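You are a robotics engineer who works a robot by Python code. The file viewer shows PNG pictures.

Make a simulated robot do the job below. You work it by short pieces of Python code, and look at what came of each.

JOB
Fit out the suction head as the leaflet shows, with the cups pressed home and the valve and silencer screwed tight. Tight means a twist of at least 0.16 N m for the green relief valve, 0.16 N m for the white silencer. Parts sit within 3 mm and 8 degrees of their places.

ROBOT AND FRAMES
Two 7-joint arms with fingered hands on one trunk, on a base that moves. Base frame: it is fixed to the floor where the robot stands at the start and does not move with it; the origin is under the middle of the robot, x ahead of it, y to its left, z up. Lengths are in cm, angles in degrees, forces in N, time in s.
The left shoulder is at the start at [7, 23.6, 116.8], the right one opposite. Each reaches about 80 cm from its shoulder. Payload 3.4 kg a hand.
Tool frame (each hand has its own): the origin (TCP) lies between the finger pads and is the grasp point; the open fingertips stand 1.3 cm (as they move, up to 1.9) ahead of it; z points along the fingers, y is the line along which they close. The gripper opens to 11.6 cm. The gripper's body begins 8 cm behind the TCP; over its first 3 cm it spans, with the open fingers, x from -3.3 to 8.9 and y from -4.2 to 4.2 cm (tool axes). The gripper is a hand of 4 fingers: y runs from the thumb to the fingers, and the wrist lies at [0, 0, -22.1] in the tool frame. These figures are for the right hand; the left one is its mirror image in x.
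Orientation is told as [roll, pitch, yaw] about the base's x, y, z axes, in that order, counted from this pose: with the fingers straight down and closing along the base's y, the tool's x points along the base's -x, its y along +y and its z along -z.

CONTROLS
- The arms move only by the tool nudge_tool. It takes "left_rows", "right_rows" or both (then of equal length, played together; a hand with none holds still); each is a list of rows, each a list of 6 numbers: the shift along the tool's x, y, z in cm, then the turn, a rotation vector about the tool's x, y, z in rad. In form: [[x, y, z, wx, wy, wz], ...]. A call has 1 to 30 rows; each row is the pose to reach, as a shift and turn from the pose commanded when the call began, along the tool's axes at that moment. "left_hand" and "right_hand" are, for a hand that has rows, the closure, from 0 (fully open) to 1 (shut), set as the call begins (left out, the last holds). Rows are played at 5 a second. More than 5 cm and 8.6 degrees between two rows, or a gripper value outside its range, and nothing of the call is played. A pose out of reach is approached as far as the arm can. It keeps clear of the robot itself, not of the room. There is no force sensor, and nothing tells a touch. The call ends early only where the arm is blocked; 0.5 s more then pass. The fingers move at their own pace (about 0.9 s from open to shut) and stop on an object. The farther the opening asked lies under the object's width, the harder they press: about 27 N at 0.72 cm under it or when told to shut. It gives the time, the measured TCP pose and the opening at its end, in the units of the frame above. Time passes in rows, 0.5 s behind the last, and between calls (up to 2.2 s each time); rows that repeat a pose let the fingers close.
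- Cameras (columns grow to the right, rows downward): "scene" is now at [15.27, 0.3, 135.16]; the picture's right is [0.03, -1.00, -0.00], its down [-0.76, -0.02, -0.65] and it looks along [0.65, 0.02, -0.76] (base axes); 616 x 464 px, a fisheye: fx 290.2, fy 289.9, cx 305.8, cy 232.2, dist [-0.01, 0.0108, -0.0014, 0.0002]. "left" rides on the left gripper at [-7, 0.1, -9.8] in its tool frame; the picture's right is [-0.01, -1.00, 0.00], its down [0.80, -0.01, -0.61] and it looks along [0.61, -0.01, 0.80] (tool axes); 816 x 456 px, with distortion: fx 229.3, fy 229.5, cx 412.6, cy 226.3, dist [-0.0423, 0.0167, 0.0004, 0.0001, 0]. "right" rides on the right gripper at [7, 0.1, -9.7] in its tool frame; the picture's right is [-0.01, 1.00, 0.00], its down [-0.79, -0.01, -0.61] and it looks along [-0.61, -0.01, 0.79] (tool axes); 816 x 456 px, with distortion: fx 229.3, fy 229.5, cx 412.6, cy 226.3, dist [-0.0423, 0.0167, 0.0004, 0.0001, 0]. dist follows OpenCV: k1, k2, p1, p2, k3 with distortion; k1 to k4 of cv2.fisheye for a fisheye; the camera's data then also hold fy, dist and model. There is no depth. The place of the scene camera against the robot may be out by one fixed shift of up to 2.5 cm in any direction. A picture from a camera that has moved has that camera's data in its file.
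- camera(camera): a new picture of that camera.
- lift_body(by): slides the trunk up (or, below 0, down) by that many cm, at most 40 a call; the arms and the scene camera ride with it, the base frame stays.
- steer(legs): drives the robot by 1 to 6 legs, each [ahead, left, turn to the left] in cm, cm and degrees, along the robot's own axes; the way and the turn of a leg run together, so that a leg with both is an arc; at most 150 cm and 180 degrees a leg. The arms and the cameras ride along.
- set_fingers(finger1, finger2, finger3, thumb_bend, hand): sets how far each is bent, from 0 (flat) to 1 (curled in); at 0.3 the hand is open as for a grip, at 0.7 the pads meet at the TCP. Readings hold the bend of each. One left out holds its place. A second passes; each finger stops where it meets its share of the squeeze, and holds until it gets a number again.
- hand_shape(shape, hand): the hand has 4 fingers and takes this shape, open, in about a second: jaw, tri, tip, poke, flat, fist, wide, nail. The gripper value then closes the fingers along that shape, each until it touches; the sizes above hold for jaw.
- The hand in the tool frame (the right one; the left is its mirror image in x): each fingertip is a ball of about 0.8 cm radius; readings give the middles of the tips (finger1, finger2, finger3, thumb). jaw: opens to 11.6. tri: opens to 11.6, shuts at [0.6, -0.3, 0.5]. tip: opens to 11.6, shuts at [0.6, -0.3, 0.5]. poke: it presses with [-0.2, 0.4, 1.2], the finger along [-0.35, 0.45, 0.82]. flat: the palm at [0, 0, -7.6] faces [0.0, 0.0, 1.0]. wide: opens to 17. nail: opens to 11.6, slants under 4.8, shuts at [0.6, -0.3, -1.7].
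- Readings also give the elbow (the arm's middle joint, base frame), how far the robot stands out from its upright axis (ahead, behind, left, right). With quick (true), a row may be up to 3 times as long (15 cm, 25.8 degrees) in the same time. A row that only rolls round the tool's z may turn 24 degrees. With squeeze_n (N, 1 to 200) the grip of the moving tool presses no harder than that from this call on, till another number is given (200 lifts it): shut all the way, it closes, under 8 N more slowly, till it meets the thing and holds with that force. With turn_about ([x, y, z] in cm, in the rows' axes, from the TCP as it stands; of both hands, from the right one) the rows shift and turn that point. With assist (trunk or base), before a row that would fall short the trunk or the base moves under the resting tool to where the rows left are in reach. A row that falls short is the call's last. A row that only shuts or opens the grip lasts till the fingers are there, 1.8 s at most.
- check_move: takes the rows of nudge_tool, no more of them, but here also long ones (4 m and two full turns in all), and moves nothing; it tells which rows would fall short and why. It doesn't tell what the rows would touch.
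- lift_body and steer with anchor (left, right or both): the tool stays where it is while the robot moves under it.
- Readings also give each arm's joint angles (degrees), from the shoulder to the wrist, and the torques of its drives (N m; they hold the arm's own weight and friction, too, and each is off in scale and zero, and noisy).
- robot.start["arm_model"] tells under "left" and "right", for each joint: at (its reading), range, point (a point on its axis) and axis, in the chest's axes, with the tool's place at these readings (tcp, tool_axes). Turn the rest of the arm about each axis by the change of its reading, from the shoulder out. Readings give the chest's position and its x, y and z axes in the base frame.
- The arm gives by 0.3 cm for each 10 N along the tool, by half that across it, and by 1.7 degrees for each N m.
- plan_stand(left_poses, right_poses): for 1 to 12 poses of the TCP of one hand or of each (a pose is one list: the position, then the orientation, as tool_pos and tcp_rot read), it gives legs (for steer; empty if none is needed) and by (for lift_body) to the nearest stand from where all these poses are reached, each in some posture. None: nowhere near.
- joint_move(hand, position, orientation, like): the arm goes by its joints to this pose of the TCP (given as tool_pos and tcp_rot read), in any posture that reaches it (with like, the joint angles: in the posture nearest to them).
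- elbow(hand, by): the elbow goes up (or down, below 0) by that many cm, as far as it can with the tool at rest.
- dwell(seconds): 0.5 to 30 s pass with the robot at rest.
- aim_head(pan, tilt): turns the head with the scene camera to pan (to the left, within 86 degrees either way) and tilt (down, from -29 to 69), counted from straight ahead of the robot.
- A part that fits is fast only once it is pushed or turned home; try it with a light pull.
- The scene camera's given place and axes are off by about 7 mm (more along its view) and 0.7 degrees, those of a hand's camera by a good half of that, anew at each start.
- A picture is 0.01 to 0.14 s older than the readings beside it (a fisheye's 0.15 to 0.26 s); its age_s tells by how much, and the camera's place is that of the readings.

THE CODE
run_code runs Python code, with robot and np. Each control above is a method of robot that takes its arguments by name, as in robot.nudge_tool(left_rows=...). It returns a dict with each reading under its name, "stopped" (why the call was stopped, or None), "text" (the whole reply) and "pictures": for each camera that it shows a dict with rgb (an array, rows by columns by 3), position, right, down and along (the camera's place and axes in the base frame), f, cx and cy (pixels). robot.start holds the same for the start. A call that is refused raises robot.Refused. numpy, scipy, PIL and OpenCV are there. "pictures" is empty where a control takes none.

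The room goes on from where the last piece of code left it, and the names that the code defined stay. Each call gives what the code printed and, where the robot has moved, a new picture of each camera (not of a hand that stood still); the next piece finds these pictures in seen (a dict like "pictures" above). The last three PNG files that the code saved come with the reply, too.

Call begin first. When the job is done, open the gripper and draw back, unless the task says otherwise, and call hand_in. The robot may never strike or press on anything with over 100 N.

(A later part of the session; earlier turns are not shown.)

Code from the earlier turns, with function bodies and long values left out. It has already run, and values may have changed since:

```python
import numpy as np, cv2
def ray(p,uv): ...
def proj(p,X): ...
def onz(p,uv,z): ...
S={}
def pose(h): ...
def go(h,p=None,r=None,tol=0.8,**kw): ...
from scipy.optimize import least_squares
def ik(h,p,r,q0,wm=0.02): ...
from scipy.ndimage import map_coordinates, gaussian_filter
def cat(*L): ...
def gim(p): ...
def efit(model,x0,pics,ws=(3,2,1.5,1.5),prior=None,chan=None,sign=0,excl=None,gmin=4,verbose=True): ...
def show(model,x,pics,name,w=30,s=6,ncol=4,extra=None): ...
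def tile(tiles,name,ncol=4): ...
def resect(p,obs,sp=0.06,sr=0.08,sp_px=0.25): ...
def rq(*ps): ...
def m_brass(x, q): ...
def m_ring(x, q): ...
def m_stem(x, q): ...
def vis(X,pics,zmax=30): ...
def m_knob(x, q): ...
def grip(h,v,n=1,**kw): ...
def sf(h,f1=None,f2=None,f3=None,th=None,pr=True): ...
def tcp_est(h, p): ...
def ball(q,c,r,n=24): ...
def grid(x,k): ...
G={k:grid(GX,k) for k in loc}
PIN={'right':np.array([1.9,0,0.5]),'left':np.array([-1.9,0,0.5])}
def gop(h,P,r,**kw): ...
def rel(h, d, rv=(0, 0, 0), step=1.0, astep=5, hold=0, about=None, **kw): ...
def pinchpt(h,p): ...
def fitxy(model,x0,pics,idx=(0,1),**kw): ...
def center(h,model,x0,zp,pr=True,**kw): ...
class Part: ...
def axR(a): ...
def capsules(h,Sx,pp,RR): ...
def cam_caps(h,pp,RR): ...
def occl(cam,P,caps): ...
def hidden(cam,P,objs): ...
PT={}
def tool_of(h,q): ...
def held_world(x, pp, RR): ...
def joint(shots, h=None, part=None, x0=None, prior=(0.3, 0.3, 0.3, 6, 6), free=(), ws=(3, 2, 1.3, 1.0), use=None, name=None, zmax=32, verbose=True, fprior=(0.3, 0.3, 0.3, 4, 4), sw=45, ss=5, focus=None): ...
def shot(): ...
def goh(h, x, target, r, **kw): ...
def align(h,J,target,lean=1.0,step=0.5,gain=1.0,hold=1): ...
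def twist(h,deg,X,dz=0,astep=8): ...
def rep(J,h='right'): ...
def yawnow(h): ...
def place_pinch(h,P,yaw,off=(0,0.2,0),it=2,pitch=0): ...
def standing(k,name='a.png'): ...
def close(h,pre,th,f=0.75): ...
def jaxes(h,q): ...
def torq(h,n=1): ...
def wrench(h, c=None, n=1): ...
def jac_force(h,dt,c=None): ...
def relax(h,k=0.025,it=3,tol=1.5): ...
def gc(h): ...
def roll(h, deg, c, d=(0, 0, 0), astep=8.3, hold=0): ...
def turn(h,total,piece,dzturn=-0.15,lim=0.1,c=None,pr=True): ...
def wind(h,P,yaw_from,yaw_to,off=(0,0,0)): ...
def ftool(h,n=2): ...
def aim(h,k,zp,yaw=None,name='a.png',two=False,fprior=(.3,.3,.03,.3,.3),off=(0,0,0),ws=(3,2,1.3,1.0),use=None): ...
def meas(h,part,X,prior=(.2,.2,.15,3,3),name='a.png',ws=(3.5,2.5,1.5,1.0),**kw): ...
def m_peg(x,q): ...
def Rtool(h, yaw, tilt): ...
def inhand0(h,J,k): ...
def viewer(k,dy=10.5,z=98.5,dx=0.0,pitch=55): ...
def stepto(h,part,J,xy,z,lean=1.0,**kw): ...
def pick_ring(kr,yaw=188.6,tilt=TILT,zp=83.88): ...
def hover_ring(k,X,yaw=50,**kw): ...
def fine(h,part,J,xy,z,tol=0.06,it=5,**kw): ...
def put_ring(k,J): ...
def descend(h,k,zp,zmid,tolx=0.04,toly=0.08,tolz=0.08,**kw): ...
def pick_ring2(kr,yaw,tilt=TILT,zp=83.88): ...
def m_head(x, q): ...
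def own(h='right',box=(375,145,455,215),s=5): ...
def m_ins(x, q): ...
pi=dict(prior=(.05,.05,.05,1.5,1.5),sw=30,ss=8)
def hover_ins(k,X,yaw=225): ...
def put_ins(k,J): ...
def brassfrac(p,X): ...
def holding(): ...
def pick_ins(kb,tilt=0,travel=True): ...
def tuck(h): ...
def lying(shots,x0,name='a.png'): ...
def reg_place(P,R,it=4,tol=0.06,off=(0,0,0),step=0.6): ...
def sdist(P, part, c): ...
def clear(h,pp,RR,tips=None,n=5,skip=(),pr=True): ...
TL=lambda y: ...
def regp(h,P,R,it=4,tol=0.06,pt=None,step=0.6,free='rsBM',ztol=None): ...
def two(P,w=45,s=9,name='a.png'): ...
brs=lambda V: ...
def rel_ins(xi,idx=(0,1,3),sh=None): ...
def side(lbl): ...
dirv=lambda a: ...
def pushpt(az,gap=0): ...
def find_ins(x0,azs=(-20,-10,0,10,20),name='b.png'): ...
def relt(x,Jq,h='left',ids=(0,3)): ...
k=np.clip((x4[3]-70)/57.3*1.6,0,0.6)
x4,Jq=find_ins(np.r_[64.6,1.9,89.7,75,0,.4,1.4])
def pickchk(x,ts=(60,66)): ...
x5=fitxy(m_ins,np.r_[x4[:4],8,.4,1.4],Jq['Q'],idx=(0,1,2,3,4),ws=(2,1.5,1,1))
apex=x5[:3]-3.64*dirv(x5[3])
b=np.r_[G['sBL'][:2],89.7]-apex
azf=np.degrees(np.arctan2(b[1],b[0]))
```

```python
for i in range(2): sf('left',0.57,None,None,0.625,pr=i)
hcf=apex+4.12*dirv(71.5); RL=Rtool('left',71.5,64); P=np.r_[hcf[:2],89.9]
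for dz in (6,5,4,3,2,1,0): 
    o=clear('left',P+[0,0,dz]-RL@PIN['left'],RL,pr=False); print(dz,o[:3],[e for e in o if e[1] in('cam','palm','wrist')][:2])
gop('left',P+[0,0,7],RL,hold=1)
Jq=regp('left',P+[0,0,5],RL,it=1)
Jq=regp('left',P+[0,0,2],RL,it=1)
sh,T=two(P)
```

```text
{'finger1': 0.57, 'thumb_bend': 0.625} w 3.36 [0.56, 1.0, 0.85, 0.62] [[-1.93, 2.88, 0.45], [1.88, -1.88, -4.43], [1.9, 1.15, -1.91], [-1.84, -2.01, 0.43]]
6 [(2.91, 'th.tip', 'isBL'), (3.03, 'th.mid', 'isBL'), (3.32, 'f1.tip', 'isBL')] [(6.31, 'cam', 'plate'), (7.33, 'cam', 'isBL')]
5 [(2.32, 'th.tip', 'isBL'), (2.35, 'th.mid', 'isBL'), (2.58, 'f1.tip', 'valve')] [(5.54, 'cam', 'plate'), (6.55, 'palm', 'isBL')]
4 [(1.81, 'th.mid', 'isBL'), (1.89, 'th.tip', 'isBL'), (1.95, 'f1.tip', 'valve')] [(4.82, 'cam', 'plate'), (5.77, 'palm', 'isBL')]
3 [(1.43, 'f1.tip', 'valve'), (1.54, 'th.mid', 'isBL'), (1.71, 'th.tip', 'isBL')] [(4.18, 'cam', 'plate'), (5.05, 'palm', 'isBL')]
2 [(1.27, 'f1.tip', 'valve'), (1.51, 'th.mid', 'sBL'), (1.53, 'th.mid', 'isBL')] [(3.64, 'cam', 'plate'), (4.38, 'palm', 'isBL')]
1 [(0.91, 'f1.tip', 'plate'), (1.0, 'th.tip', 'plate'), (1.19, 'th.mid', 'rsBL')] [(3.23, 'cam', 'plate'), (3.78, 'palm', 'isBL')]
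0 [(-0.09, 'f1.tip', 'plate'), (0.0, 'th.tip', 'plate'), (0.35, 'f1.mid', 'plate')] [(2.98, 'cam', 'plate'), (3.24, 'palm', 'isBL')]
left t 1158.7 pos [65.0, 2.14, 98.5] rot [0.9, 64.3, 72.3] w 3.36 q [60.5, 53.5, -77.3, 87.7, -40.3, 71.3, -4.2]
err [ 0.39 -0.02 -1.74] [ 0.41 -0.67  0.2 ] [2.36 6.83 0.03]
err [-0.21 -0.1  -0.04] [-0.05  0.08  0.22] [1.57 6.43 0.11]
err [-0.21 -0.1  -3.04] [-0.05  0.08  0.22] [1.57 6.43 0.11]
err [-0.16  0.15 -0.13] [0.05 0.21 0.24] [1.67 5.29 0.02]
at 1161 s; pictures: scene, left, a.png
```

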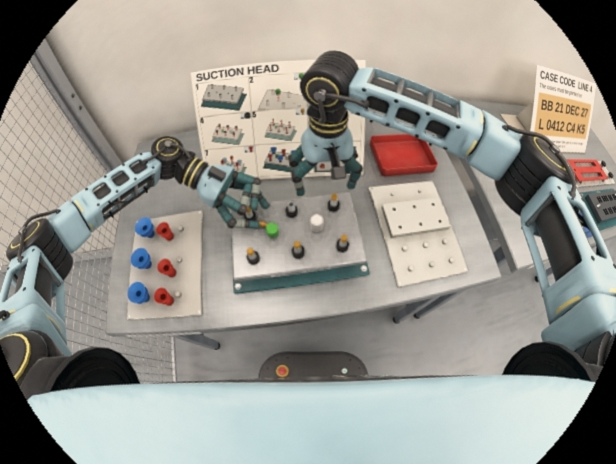

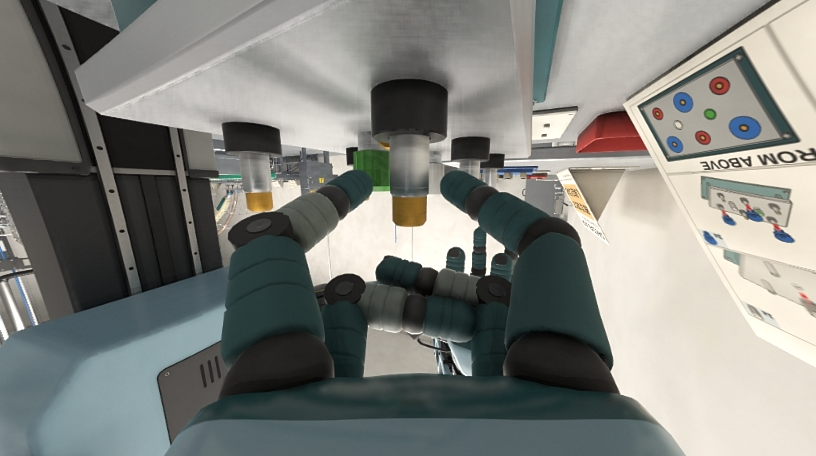

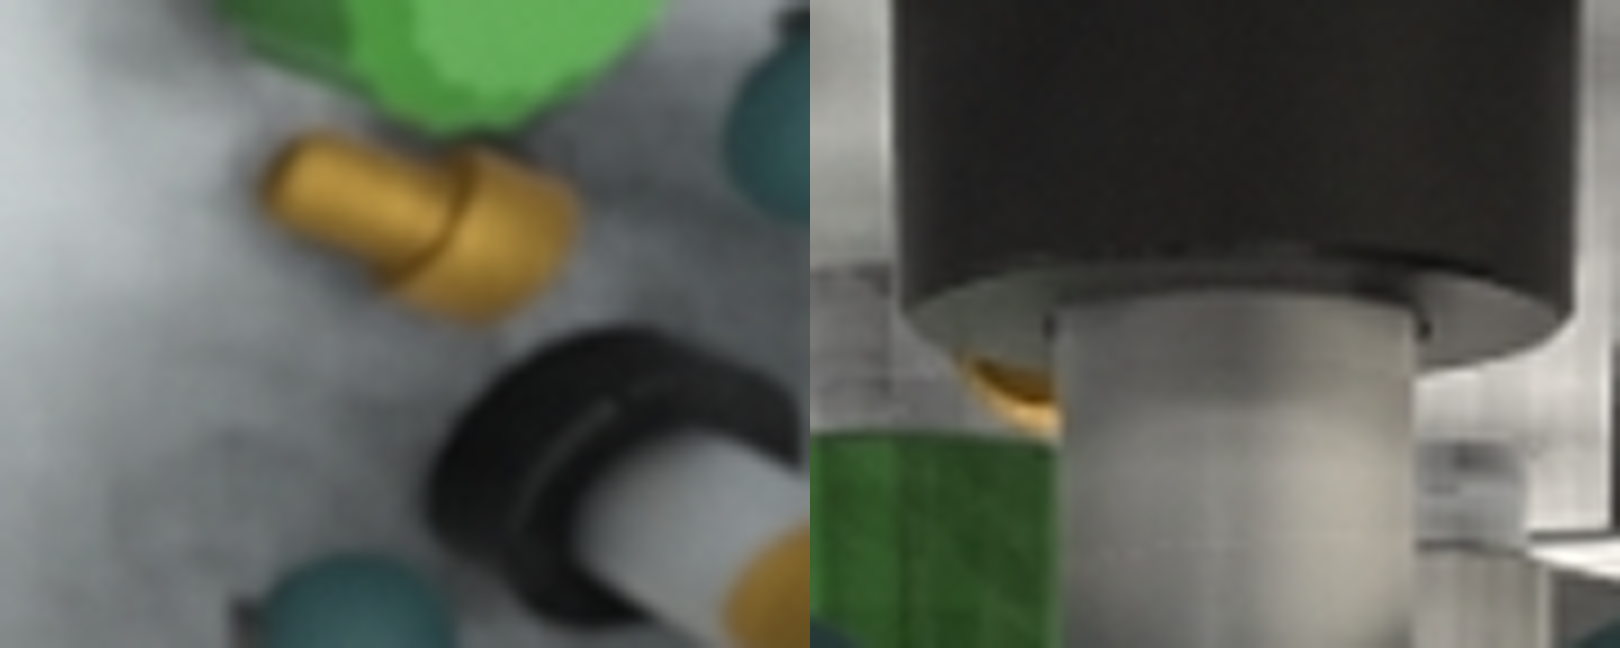

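```python
Jq=regp('left',P+[0,0,0.7],RL,it=1,step=0.4)
Jq=regp('left',P+[0,0,0.1],RL,it=2,step=0.2); print(S['left_joint torques'])
T=[]
for b in (0.59,0.61,0.63,0.65):
    sf('left',b,None,None,None); sh,t=two(P,w=40,s=5,name=None); T+=t
tile(T[::2]+T[1::2],'a.png',4)
x4,Jq=find_ins(np.r_[65.2,2.0,89.7,73,0,.4,1.4],name='b.png'); relt(x4,Jq)
```

```text
err [-0.16  0.15 -1.43] [0.04 0.21 0.23] [1.67 5.29 0.02]
err [ 0.05 -0.01  0.09] [0.06 0.03 0.16] [1.62 5.76 0.08]
err [ 0.05 -0.01 -0.51] [0.06 0.03 0.16] [1.62 5.76 0.08]
err [ 0.01  0.01 -0.03] [-0.04  0.22  0.12] [1.92 6.13 0.02]
[10.49, 2.06, 5.77, 1.86, 0.64, 0.1, -0.03]
{'finger1': 0.59} w 2.9 [0.59, 1.0, 0.85, 0.62] [[-1.91, 2.37, 0.46], [1.88, -1.88, -4.43], [1.9, 1.15, -1.91], [-1.84, -2.01, 0.43]]
{'finger1': 0.61} w 2.58 [0.61, 1.0, 0.85, 0.62] [[-1.87, 2.12, 0.5], [1.88, -1.88, -4.43], [1.9, 1.15, -1.91], [-1.84, -2.01, 0.43]]
{'finger1': 0.63} w 2.32 [0.63, 1.0, 0.85, 0.62] [[-1.89, 1.78, 0.5], [1.88, -1.88, -4.43], [1.9, 1.15, -1.91], [-1.84, -2.01, 0.43]]
{'finger1': 0.65} w 2.07 [0.65, 1.0, 0.85, 0.62] [[-1.91, 1.51, 0.5], [1.88, -1.88, -4.43], [1.9, 1.15, -1.91], [-1.84, -2.01, 0.43]]
blob [65.25  2.19 89.7  80.  ]
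fit [65.25  2.16 80.48] n 38 of 38 med 0.03
tip 0 axial 0.54 across 1.37 up 0.32
tip 3 axial 0.01 across -2.11 up 0.43
at 1167 s; pictures: scene, left, a.png, b.png
```

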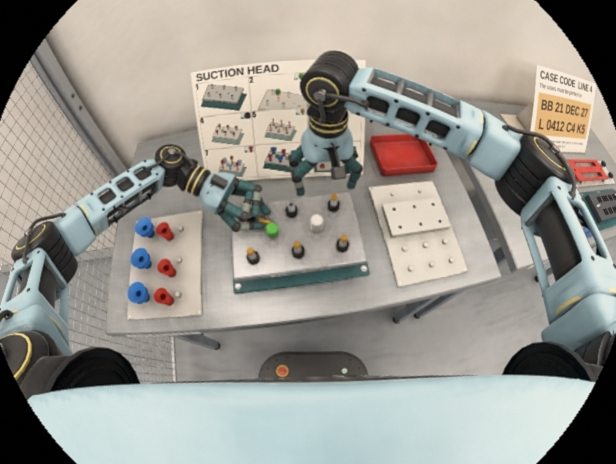

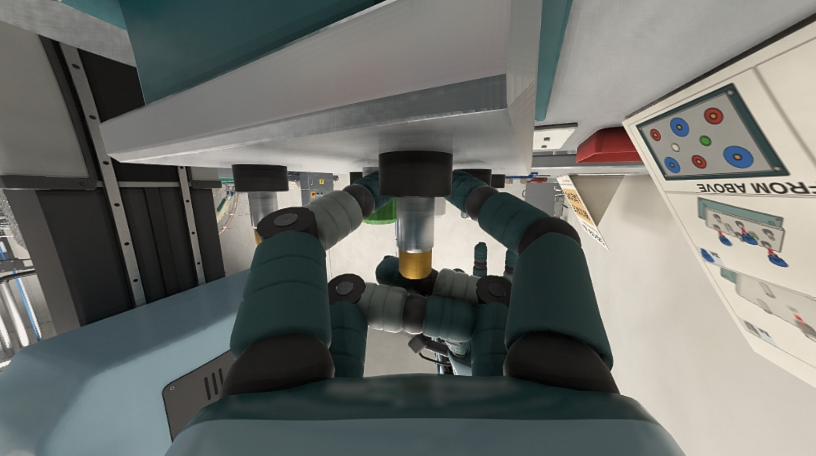

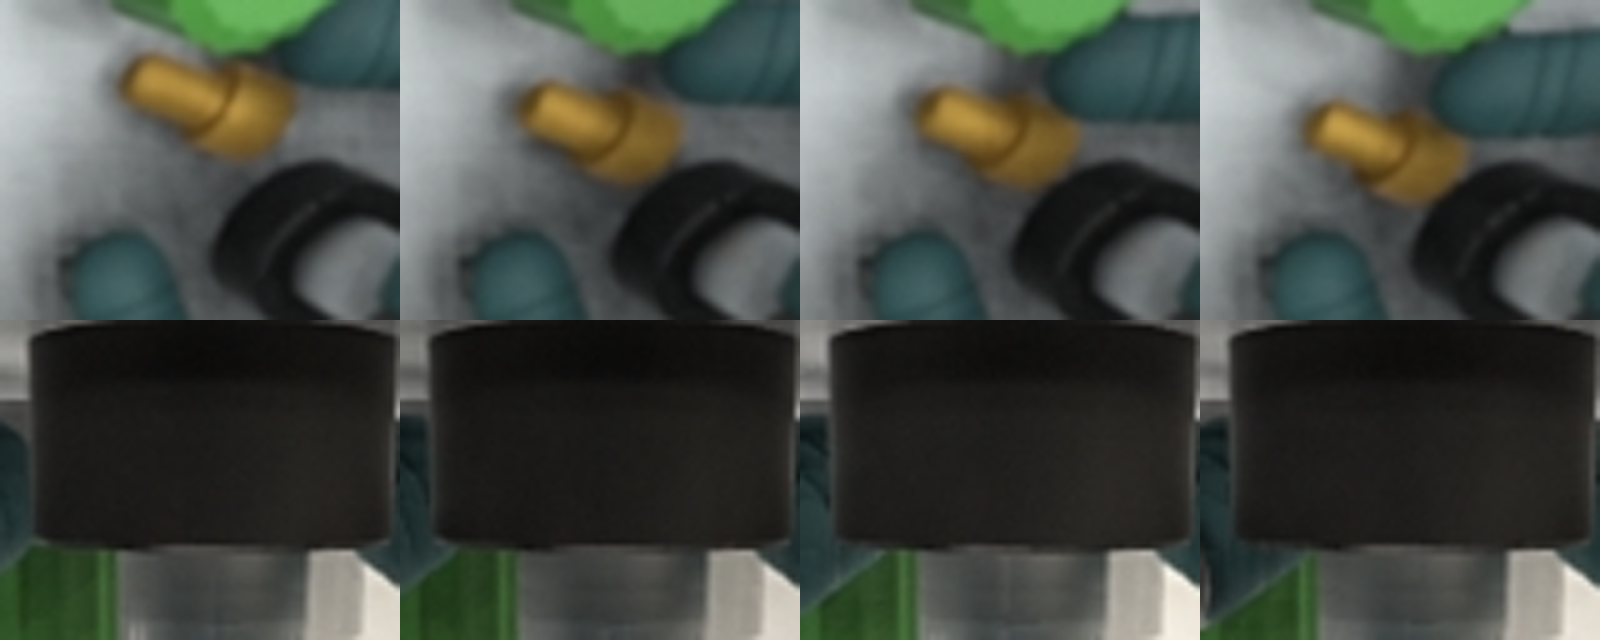

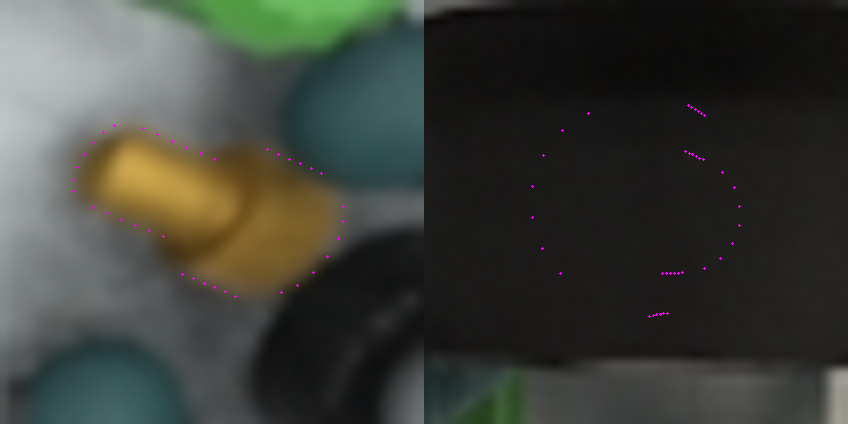

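```python
sf('left',0.64,None,None,0.64); t0=np.array(S['left_joint torques'])
rel('left',0.1*dirv(79)+[-0.05,0,-0.12],(0,0,3),step=0.1,hold=1); print(np.array(S['left_joint torques'])-t0)
x4,Jq=find_ins(x4); relt(x4,Jq)
rel('left',[0,0,-0.12],step=0.1,hold=1); print(np.array(S['left_joint torques'])-t0,S['left_fingertips'])
x4,Jq=find_ins(x4); relt(x4,Jq); sh,T=two(P,w=40)
```

```text
{'finger1': 0.64, 'thumb_bend': 0.64} w 1.84 [0.64, 1.0, 0.85, 0.64] [[-1.88, 1.56, 0.52], [1.88, -1.88, -4.43], [1.9, 1.15, -1.91], [-1.96, -1.64, 0.53]]
[ 0.23 -0.41 -0.24 -0.4  -0.02  0.06  0.11]
blob [65.24  2.18 89.7  80.67]
fit [65.22  2.15 81.41] n 38 of 38 med 0.01
tip 0 axial 0.57 across 1.45 up 0.19
tip 3 axial 0.22 across -1.73 up 0.11
[-0.03 -0.46  0.14 -0.07 -0.06 -0.08  0.1 ] [[-1.88, 1.56, 0.52], [1.88, -1.88, -4.43], [1.9, 1.15, -1.91], [-1.96, -1.64, 0.53]]
blob [65.25  2.2  89.7  80.32]
fit [65.23  2.15 81.11] n 38 of 38 med 0.04
tip 0 axial 0.63 across 1.43 up 0.15
tip 3 axial 0.29 across -1.75 up 0.08
at 1170 s; pictures: scene, left, b.png, a.png
```

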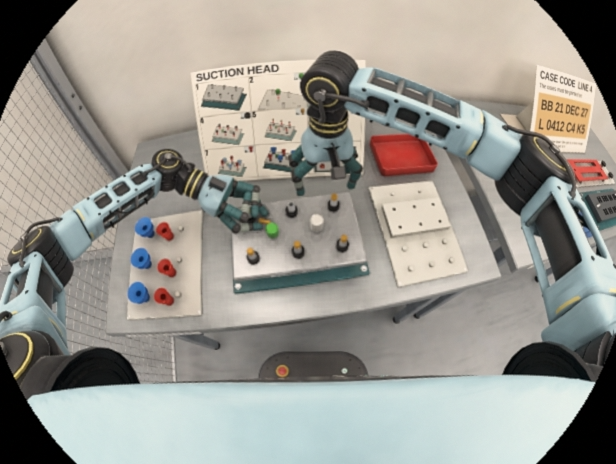

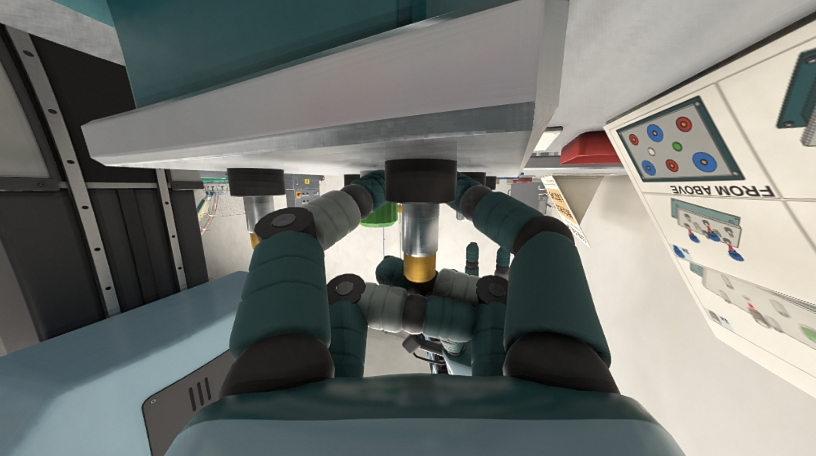

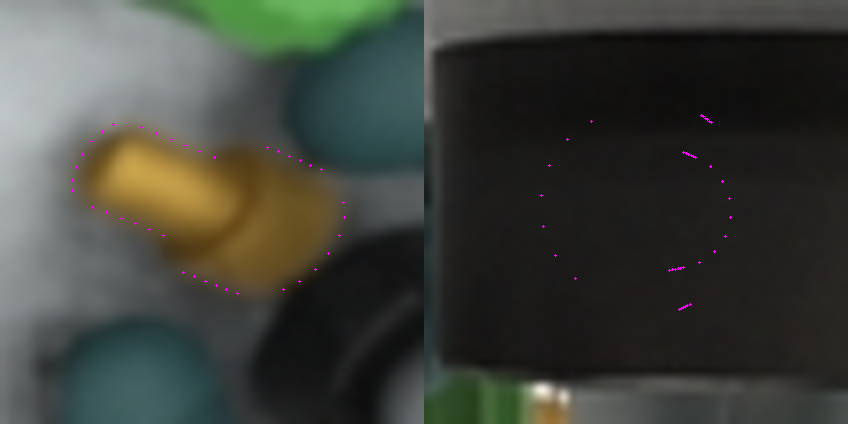

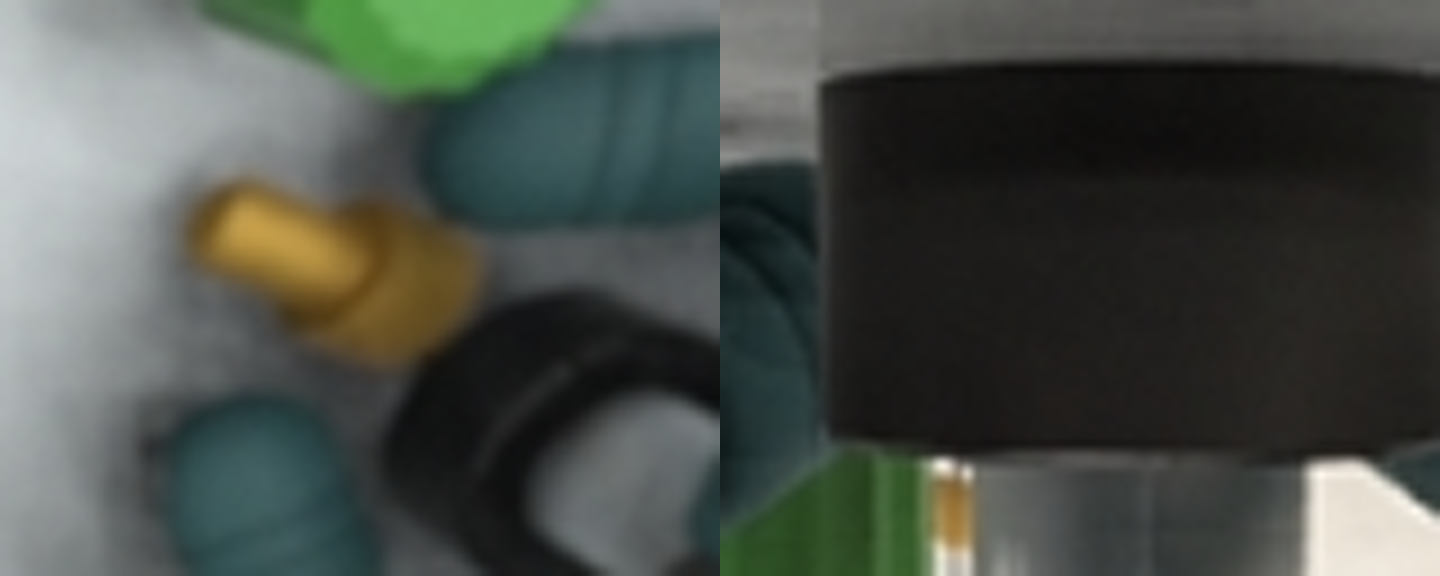

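```python
rel('left',[0,0,-0.08],step=0.1,hold=1); print(np.array(S['left_joint torques'])-t0,S['left_fingertips'])
T=[]
for f,t in ((0.66,0.66),(0.675,0.672),(0.685,0.68)):
    sf('left',f,None,None,t); print(np.array(S['left_joint torques'])-t0); sh,t=two(P,w=36,s=7,name=None); T.append(t[0])
tile(T,'a.png',3)
x4,Jq=find_ins(x4); relt(x4,Jq)
```

```text
[-0.75 -0.19  0.01 -0.13 -0.01 -0.05 -0.01] [[-1.88, 1.56, 0.52], [1.88, -1.88, -4.43], [1.9, 1.15, -1.91], [-1.96, -1.64, 0.53]]
{'finger1': 0.66, 'thumb_bend': 0.66} w 1.34 [0.66, 1.0, 0.85, 0.66] [[-1.89, 1.45, 0.52], [1.88, -1.88, -4.43], [1.9, 1.15, -1.91], [-1.92, -1.42, 0.46]]
[-0.52  0.68 -0.26 -0.38 -0.07 -0.02  0.08]
{'finger1': 0.675, 'thumb_bend': 0.672} w 1.0 [0.67, 1.0, 0.85, 0.66] [[-1.86, 1.15, 0.47], [1.88, -1.88, -4.43], [1.9, 1.15, -1.91], [-1.87, -1.18, 0.41]]
[-0.16 -0.12 -0.15 -0.13 -0.05 -0.07  0.08]
{'finger1': 0.685, 'thumb_bend': 0.68} w 0.87 [0.67, 1.0, 0.85, 0.69] [[-1.93, 1.32, 0.61], [1.88, -1.88, -4.43], [1.9, 1.15, -1.91], [-1.78, -1.16, 0.58]]
[-0.78 -0.14 -0.87 -0.8  -0.4  -0.16  0.05]
blob [65.31  2.07 89.7  77.02]
fit [65.4   2.05 73.82] n 38 of 38 med 0.05
code86:11: RuntimeWarning: invalid value encountered in arccos
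  t=t0+s*np.arccos(r/d)
Traceback (most recent call last):
  File "code142", line 6, in <module>
    x4,Jq=find_ins(x4); relt(x4,Jq)
          ~~~~~~~~^^^^
  File "code134", line 8, in find_ins
    x=fitxy(m_ins,x,[q],idx=(0,1,3),ws=(3,2,1.5,1)); show(m_ins,x,Jq['Q'],name,w=26,s=8); return x,Jq
                                                     ~~~~^^^^^^^^^^^^^^^^^^^^^^^^^^^^^^^
ValueError: cannot convert float NaN to integer
at 1174 s; pictures: scene, left, a.png
```

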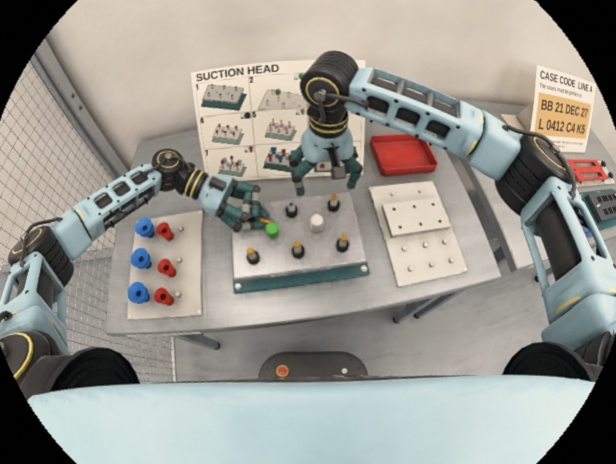

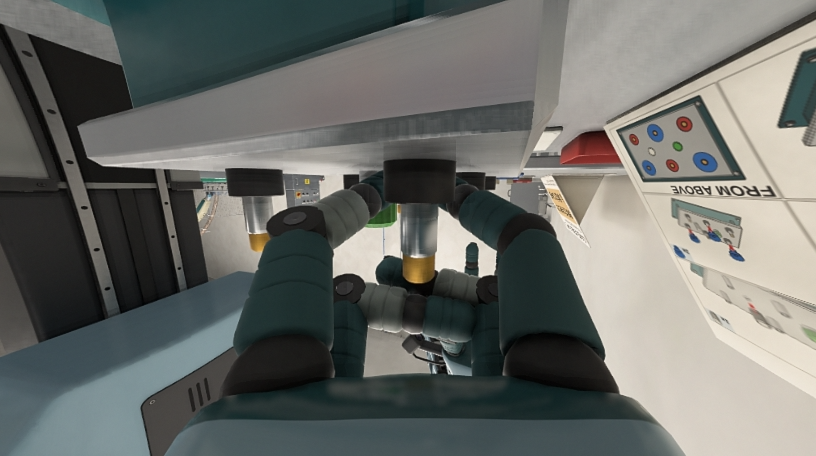

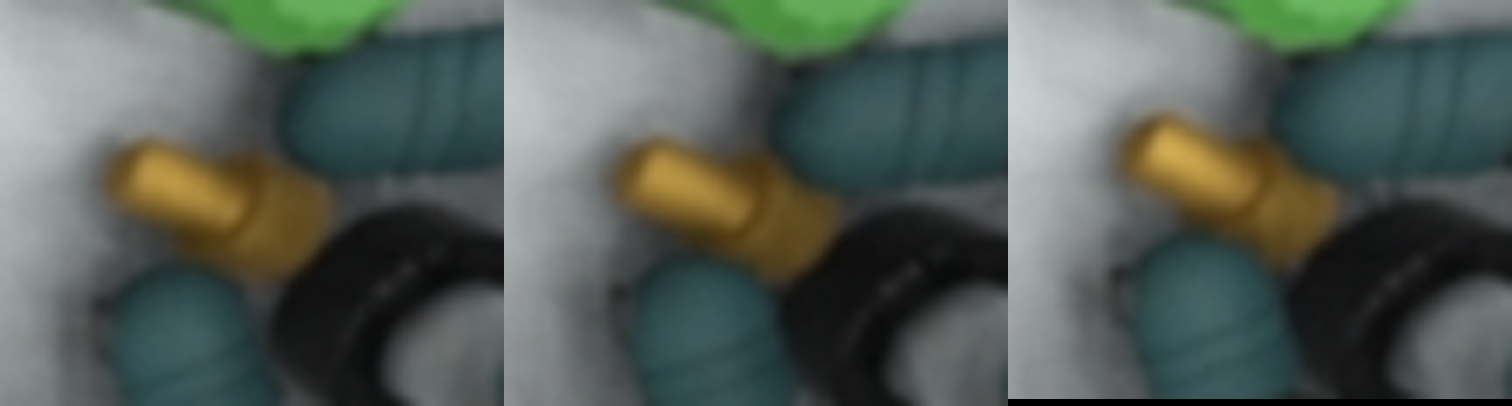

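```python
T=[]
for dz in (0.5,1.2):
    rel('left',[0,0,dz],step=0.25,hold=1); print(S['left_width'],S['left_fingertips'],S['left_joint torques']); P[2]+=dz; sh,t=two(P,w=40,s=7,name=None); T+=t
tile(T,'a.png',2)
```

```text
0.86 [[-1.93, 1.32, 0.61], [1.88, -1.88, -4.43], [1.9, 1.15, -1.91], [-1.78, -1.16, 0.58]] [10.68, 3.06, 5.98, 1.98, 0.69, 0.21, -0.04]
0.86 [[-1.93, 1.32, 0.61], [1.88, -1.88, -4.43], [1.9, 1.15, -1.91], [-1.78, -1.16, 0.58]] [10.86, 3.54, 6.49, 1.82, 0.64, 0.14, -0.01]
at 1176 s; pictures: scene, left, a.png
```

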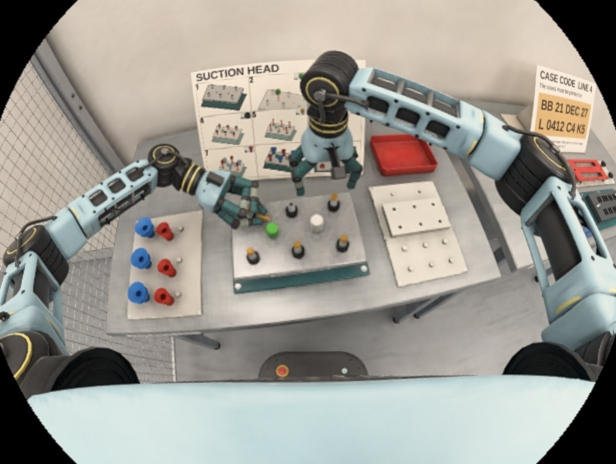

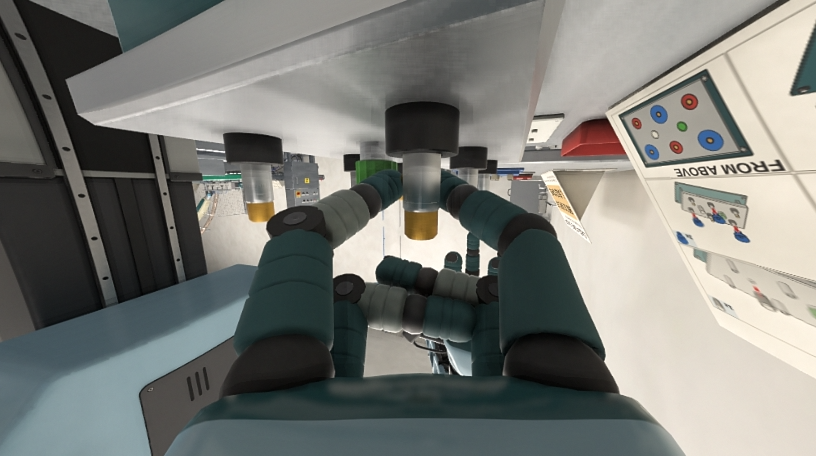

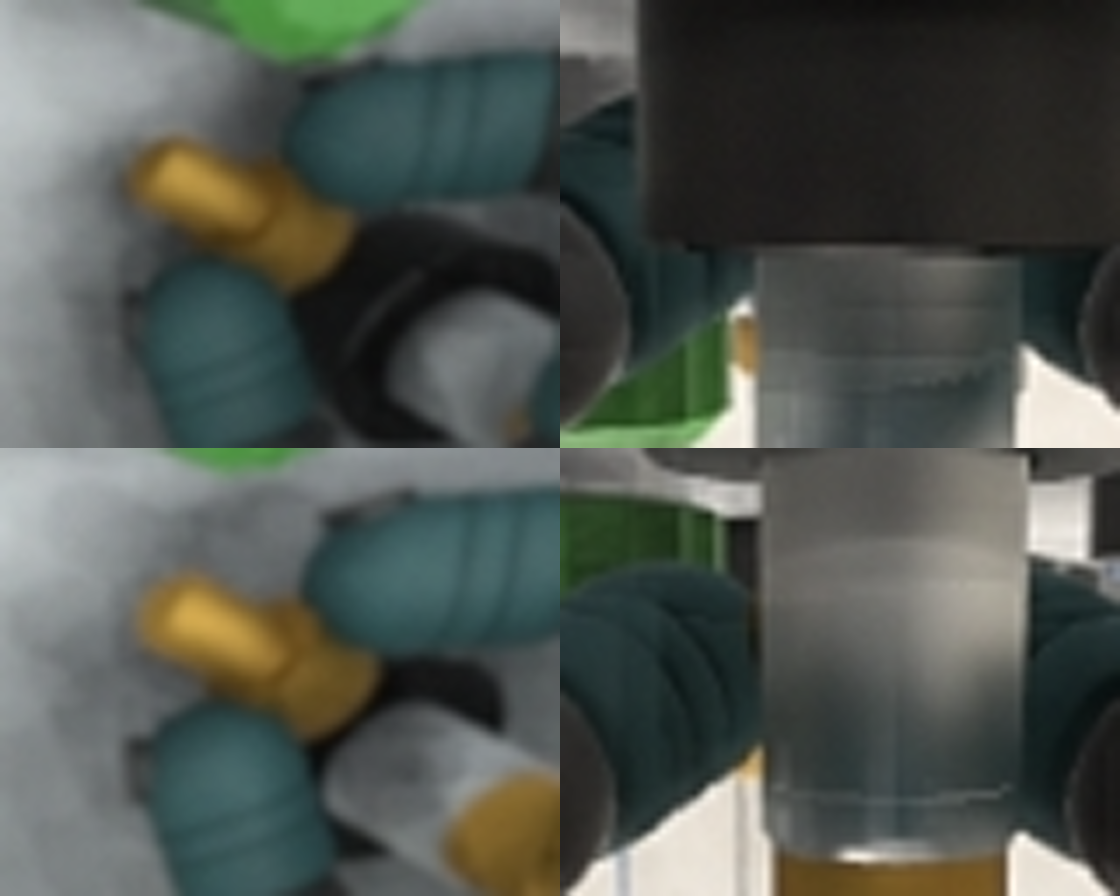

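```python
rel('left',[0,0,4.6],step=0.5,hold=1); print(S['left_width'],S['left_fingertips'])
print(PT['ins'].prof)
print(pi)
XL=np.array([-0.87,0.05,2.17,-32,0])
J=joint([shot()],'left','ins',XL,prior=(.3,.2,.3,10,8),name='a.png',sw=34,ss=9,ws=(5,4,3,2,1.3,1))
```

```text
0.86 [[-1.93, 1.32, 0.61], [1.88, -1.88, -4.43], [1.9, 1.15, -1.91], [-1.78, -1.16, 0.58]]
[[0.32 0.  ]
 [0.4  0.1 ]
 [0.4  1.4 ]
 [0.65 1.4 ]
 [0.65 2.27]
 [0.54 2.43]]
{'prior': (0.05, 0.05, 0.05, 1.5, 1.5), 'sw': 30, 'ss': 8}
held [ -1.36  -0.05   2.3  -24.89   1.57] sd [0.04 0.01 0.02 0.81 0.46] n [33, 15] world [64.91  0.73 95.76] lean [13.92 55.57]
at 1179 s; pictures: scene, left, a.png
```

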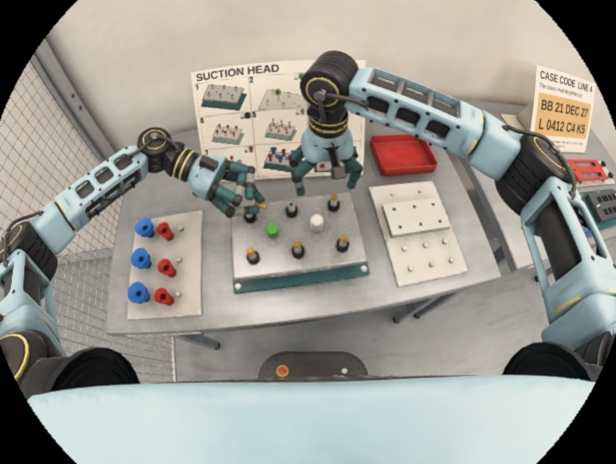

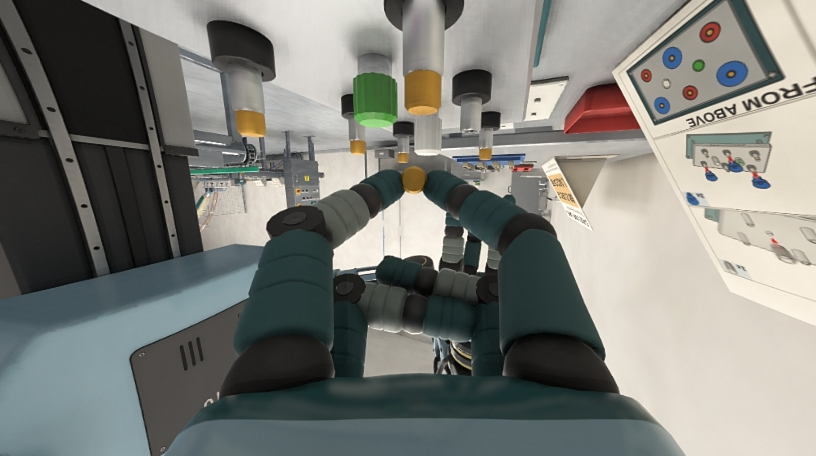

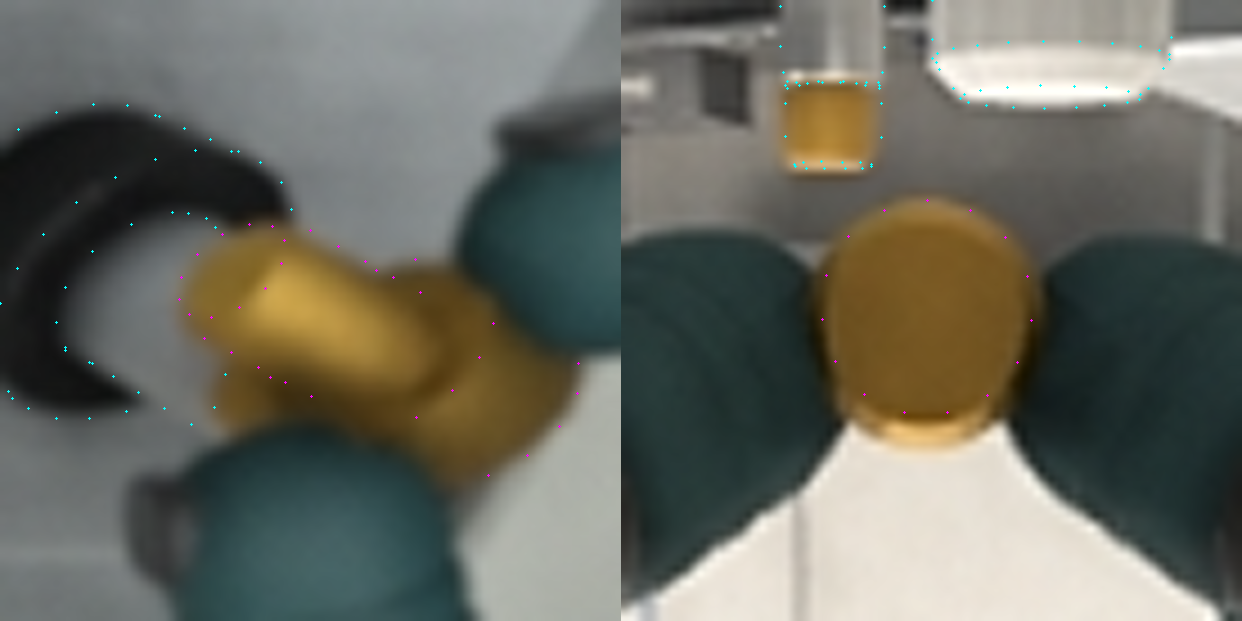

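```python
XL=J['x'].copy()
for yaw in (-110,-95,-80,-60,-45,-30,0,30):
    R=Rtool('left',yaw,-26); pp=np.r_[G['sBM'][:2],91.2]-R@XL[:3]; print(yaw,ik('left',pp,R,np.array([60,60,-76,92,-40,67,yaw*1.0]))); clear('left',pp,R,n=4,skip=('sBM',))
for yaw,p in ((90,[67,-17,98.5]),(50,[60,-13,99]),(30,[57,-11,100]),(120,[72,-16,99])):
    print(yaw,ik('right',np.array(p,float),Rtool('right',yaw,50),np.array(S['right_joint angles'])))
```

```text
-110 (array([  68.46,   37.42,  -80.79,   89.39,  -83.91,   73.  , -153.24]), np.float64(0.0014588038331789224))
[(0.97, 'f3.base', 'isBL'), (1.36, 'f3.mid', 'isBL'), (1.55, 'th.tip', 'rsBM'), (1.6, 'f1.tip', 'rsBM')]
-95 (array([  68.97,   42.84,  -83.41,   98.42,  -88.44,   65.1 , -134.45]), np.float64(0.0005945212114055356))
[(1.55, 'th.tip', 'rsBM'), (1.6, 'f1.tip', 'rsBM'), (1.91, 'f3.base', 'valve'), (1.93, 'f3.mid', 'isBL')]
-80 (array([  68.72,   46.56,  -84.97,  106.56,  -97.12,   59.91, -113.03]), np.float64(0.0001281648553317842))
[(1.37, 'f3.base', 'valve'), (1.53, 'f3.mid', 'valve'), (1.55, 'th.tip', 'rsBM'), (1.6, 'f1.tip', 'rsBM')]
-60 (array([  68.38,   48.3 ,  -86.97,  115.28, -112.49,   58.58,  -81.35]), np.float64(0.0004478734232145041))
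[(0.94, 'f3.mid', 'valve'), (1.36, 'f2.base', 'isBL'), (1.39, 'f3.base', 'valve'), (1.39, 'f3.tip', 'valve')]
-45 (array([  70.52,   46.85,  -90.88,  119.65, -123.14,   61.27,  -56.83]), np.float64(0.0008339325182184869))
[(0.64, 'f3.mid', 'valve'), (0.86, 'f2.base', 'isBL'), (0.86, 'f3.tip', 'valve'), (1.26, 'f2.mid', 'isBL')]
-30 (array([  75.44,   42.74,  -97.11,  121.72, -130.11,   66.02,  -32.86]), np.float64(0.0011405818769322548))
[(0.54, 'f3.tip', 'valve'), (0.7, 'f3.mid', 'valve'), (1.2, 'f3.base', 'isFM'), (1.55, 'th.tip', 'rsBM')]
0 (array([  87.67,   27.92, -109.21,  118.29, -128.67,   76.05,    9.56]), np.float64(0.000973684146500819))
[(0.65, 'f3.base', 'sil'), (1.02, 'f3.mid', 'sil'), (1.07, 'f3.tip', 'valve'), (1.26, 'f2.base', 'valve')]
30 (array([  93.53,   12.85, -113.39,  106.28, -114.83,   82.9 ,   38.9 ]), np.float64(0.0005253418931762696))
[(0.03, 'f3.mid', 'sil'), (0.6, 'f3.tip', 'sil'), (0.64, 'f3.base', 'sil'), (1.55, 'f2.tip', 'sil')]
90 (array([ 49.86,  54.89, -60.86, 105.07, -72.19,  58.03,  32.63]), np.float64(0.0001244940133172013))
50 (array([  11.76,   49.22,  -40.73,  143.42, -146.55,   60.2 ,  107.  ]), np.float64(0.006177993719553667))
30 (array([  71.76,   38.94, -100.9 ,  144.  , -164.  ,   79.93,  172.  ]), np.float64(2.5265162854343255))
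120 (array([ 76.13,  30.26, -85.83,  60.83, -48.68,  83.92,  -5.83]), np.float64(0.0006069893785861328))
at 1179 s; pictures: none, as the robot has not moved
```

```python
go('right',[68,-15,102],[0,0,30]); go('right',[67,-17,101],Rtool('right',75,25)); go('right',[66,-17,98.5],Rtool('right',85,52))
for P_,yaw,t in (([66,0,97.5],70,45),([66,-1,98],55,20),([66,-1,98],15,5),([66,-2,98],-30,-8),([67,-3,98],-65,-18),([67.7,-3.7,97.5],-90,-25)):
    gop('left',P_,Rtool('left',yaw,t),astep=5,show=False); print(S['left_width'],S['left_joint angles'],S['left_elbow'])
goh('left',XL,[*G['sBM'][:2],94.0],Rtool('left',-90,-25),hold=1)
sA=shot(); J=joint([sA],'left','ins',XL,prior=(.2,.2,.2,6,6),name='a.png',sw=34,ss=9,ws=(5,4,3,2,1.3,1))
```

```text
right t 1179.9 pos [68.12, -15.06, 102.12] rot [-0.3, -0.1, 30.1] w 8.13 q [80.9, 26.9, -78.8, 97.3, -97.6, 97.8, 129.0]
right t 1182.4 pos [66.83, -16.88, 100.99] rot [0.2, -25.2, 75.1] w 8.13 q [69.5, 49.8, -72.1, 114.6, -95.3, 72.5, 76.5]
right t 1184.0 pos [66.02, -16.97, 98.34] rot [0.5, -51.9, 84.7] w 8.13 q [49.8, 60.2, -64.5, 111.3, -71.9, 49.3, 36.5]
0.84 [74.5, 49.5, -84.7, 96.6, -58.0, 67.3, 16.0] [47.66, 33.62, 118.64]
0.83 [86.0, 37.7, -91.4, 98.8, -75.4, 77.9, 23.5] [52.05, 29.46, 121.97]
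0.83 [90.3, 31.7, -95.6, 102.7, -86.1, 85.1, -4.6] [53.66, 26.78, 123.63]
0.83 [90.8, 38.0, -97.2, 115.5, -98.6, 78.4, -41.2] [52.19, 29.21, 123.8]
0.83 [87.1, 45.1, -95.4, 114.6, -96.8, 66.1, -85.2] [49.74, 32.13, 122.66]
0.83 [81.8, 45.2, -92.3, 104.6, -83.7, 62.6, -124.5] [49.72, 32.15, 121.11]
left t 1197.2 pos [67.79, -1.58, 95.33] rot [-0.2, -24.9, -89.9] w 0.83 q [80.0, 44.9, -93.1, 103.4, -84.9, 61.0, -125.6]
held [ -1.69  -0.07   2.43 -16.06   1.73] sd [0.03 0.03 0.02 0.93 0.86] n [28, 21] world [67.62 -4.21 93.92] lean [2.03 8.74]
at 1197 s; pictures: scene, right, left, a.png
```

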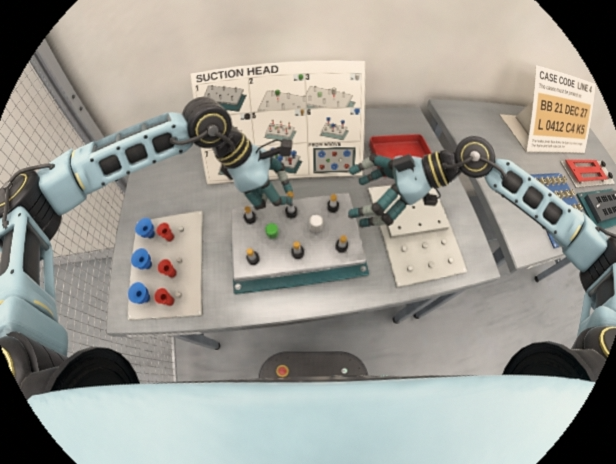

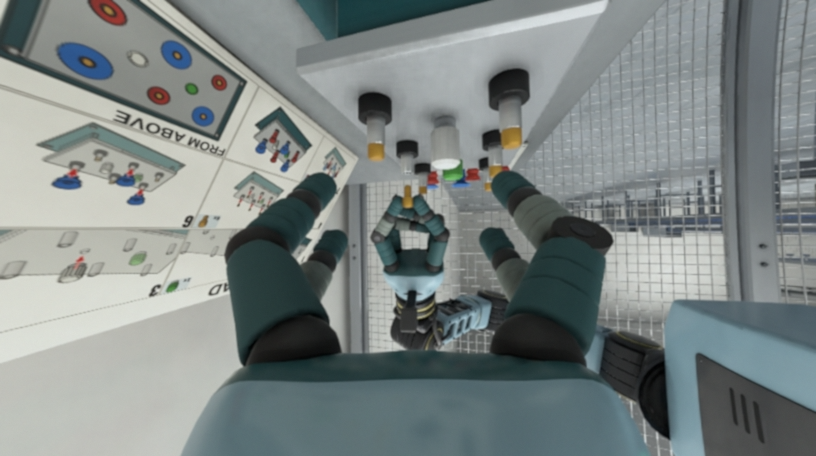

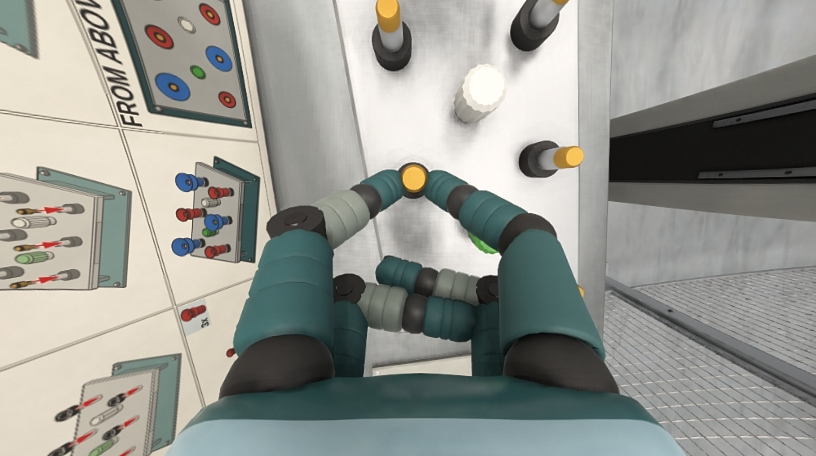

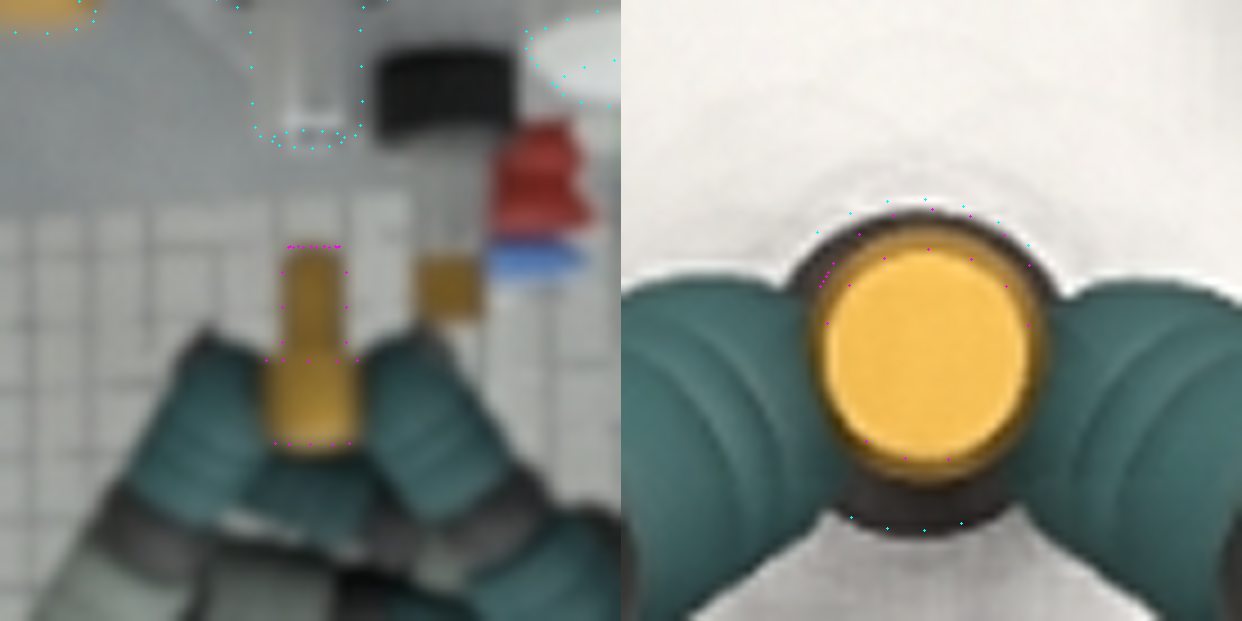

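```python
PT['ins0']=PT['ins']; PT['ins']=Part([(0.32,0),(0.39,0.1),(0.39,1.4),(0.66,1.4),(0.53,2.42)])
J=joint([sA],'left','ins',XL,prior=(.2,.2,.2,6,6),name='a.png',sw=34,ss=9,ws=(2,1.5,1,1),free=['rsBM'],fprior=(.06,.06,.02,.3,.3))
```

```text
held [ -1.44  -0.     2.33 -22.53   0.33] sd [0.03 0.03 0.02 0.77 0.8 ] n [37, 21] world [67.68 -3.91 93.9 ] lean [0.63 2.32]
rsBM [67.68 -3.69 89.05] lean [-0.02  0.04] sd [0.02 0.01 0.01 0.29 0.29]
at 1197 s; pictures: a.png
```

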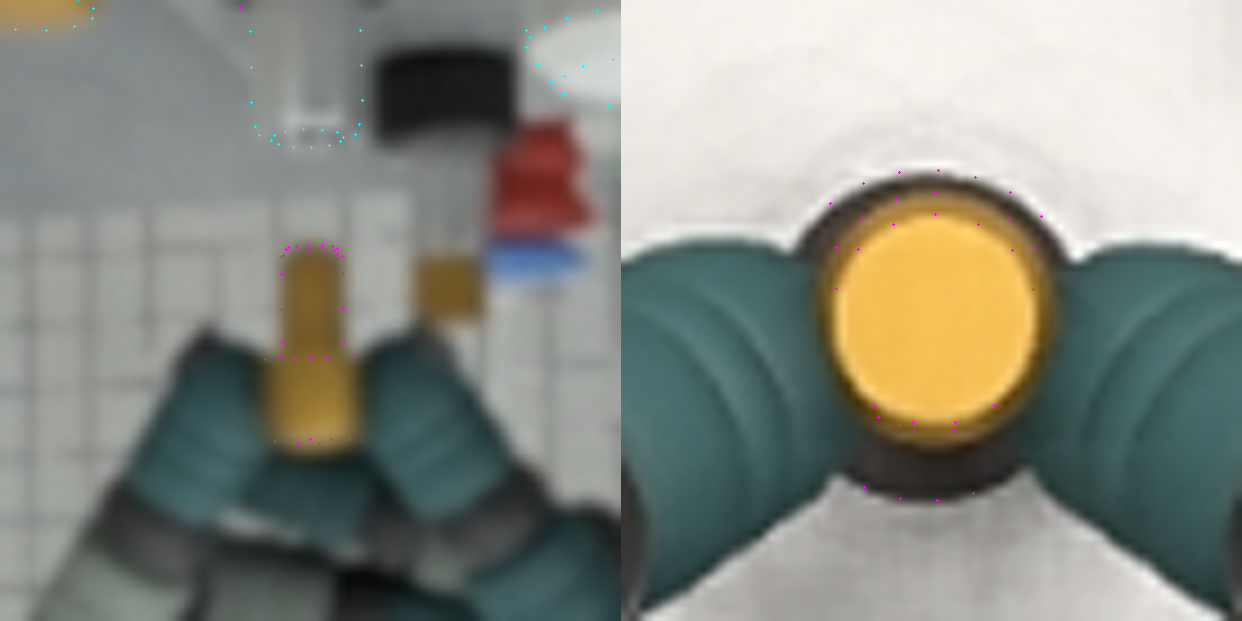

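```python
def rims(q,c0):
    out=[]; ts=np.radians(np.r_[np.arange(40,141,10),np.arange(220,321,10)]); rr=np.arange(8,18,0.1)
    g=gim(q); E1=[];E2=[]
    for t in ts:
        u=c0[0]+rr*np.cos(t); v=c0[1]+rr*np.sin(t); p=map_coordinates(q['rgb'][...,0].astype(float),[v,u],order=3); d=-np.gradient(gaussian_filter(p,1.5))
        from scipy.signal import find_peaks
        pk,_=find_peaks(d,height=0.8); pk=sorted(pk[np.argsort(-d[pk])[:2]])
        if len(pk)==2: E1.append((u[pk[0]],v[pk[0]])); E2.append((u[pk[1]],v[pk[1]]))
    for E in (E1,E2):
        n=(np.atleast_2d(ray(q,np.array(E))))
        s=least_squares(lambda y:np.arccos(np.clip(n@ray(q,y[:2]),-1,1))*229-y[2],[*c0,12.],loss='cauchy',f_scale=0.2); out.append(s.x); print(len(E),s.x,np.median(abs(s.fun)))
    return out
q=J['Q'][1]; c0=proj(q,J['c']+J['a']*2.42); o=rims(q,c0)
pp,RR=tool_of('left',q)
top=onz(q,o[0][:2],J['c'][2]+2.42); base=onz(q,o[1][:2],J['c'][2]+1.4); a=(top-base)/np.linalg.norm(top-base); tipw=base-1.4*a; print(top,base,tipw,np.degrees(a[:2]), 'radii',o[0][2]/229*np.linalg.norm(top-q['position']),o[1][2]/229*np.linalg.norm(base-q['position']))
at=RR.T@a; print(RR.T@(tipw-pp),np.degrees(np.arctan(at[:2]/-at[2])))
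```

```text
21 [413.34 178.12  11.05] 0.04956760325613452
21 [413.33 178.12  13.43] 0.09649260892748046
[67.71 -3.81 96.32] [67.69 -3.82 95.3 ] [67.68 -3.82 93.9 ] [0.74 0.07] radii 0.5216003466790978 0.6937456636171747
[-1.36 -0.01  2.29] [-24.79   0.46]
at 1197 s; pictures: none, as the robot has not moved
```

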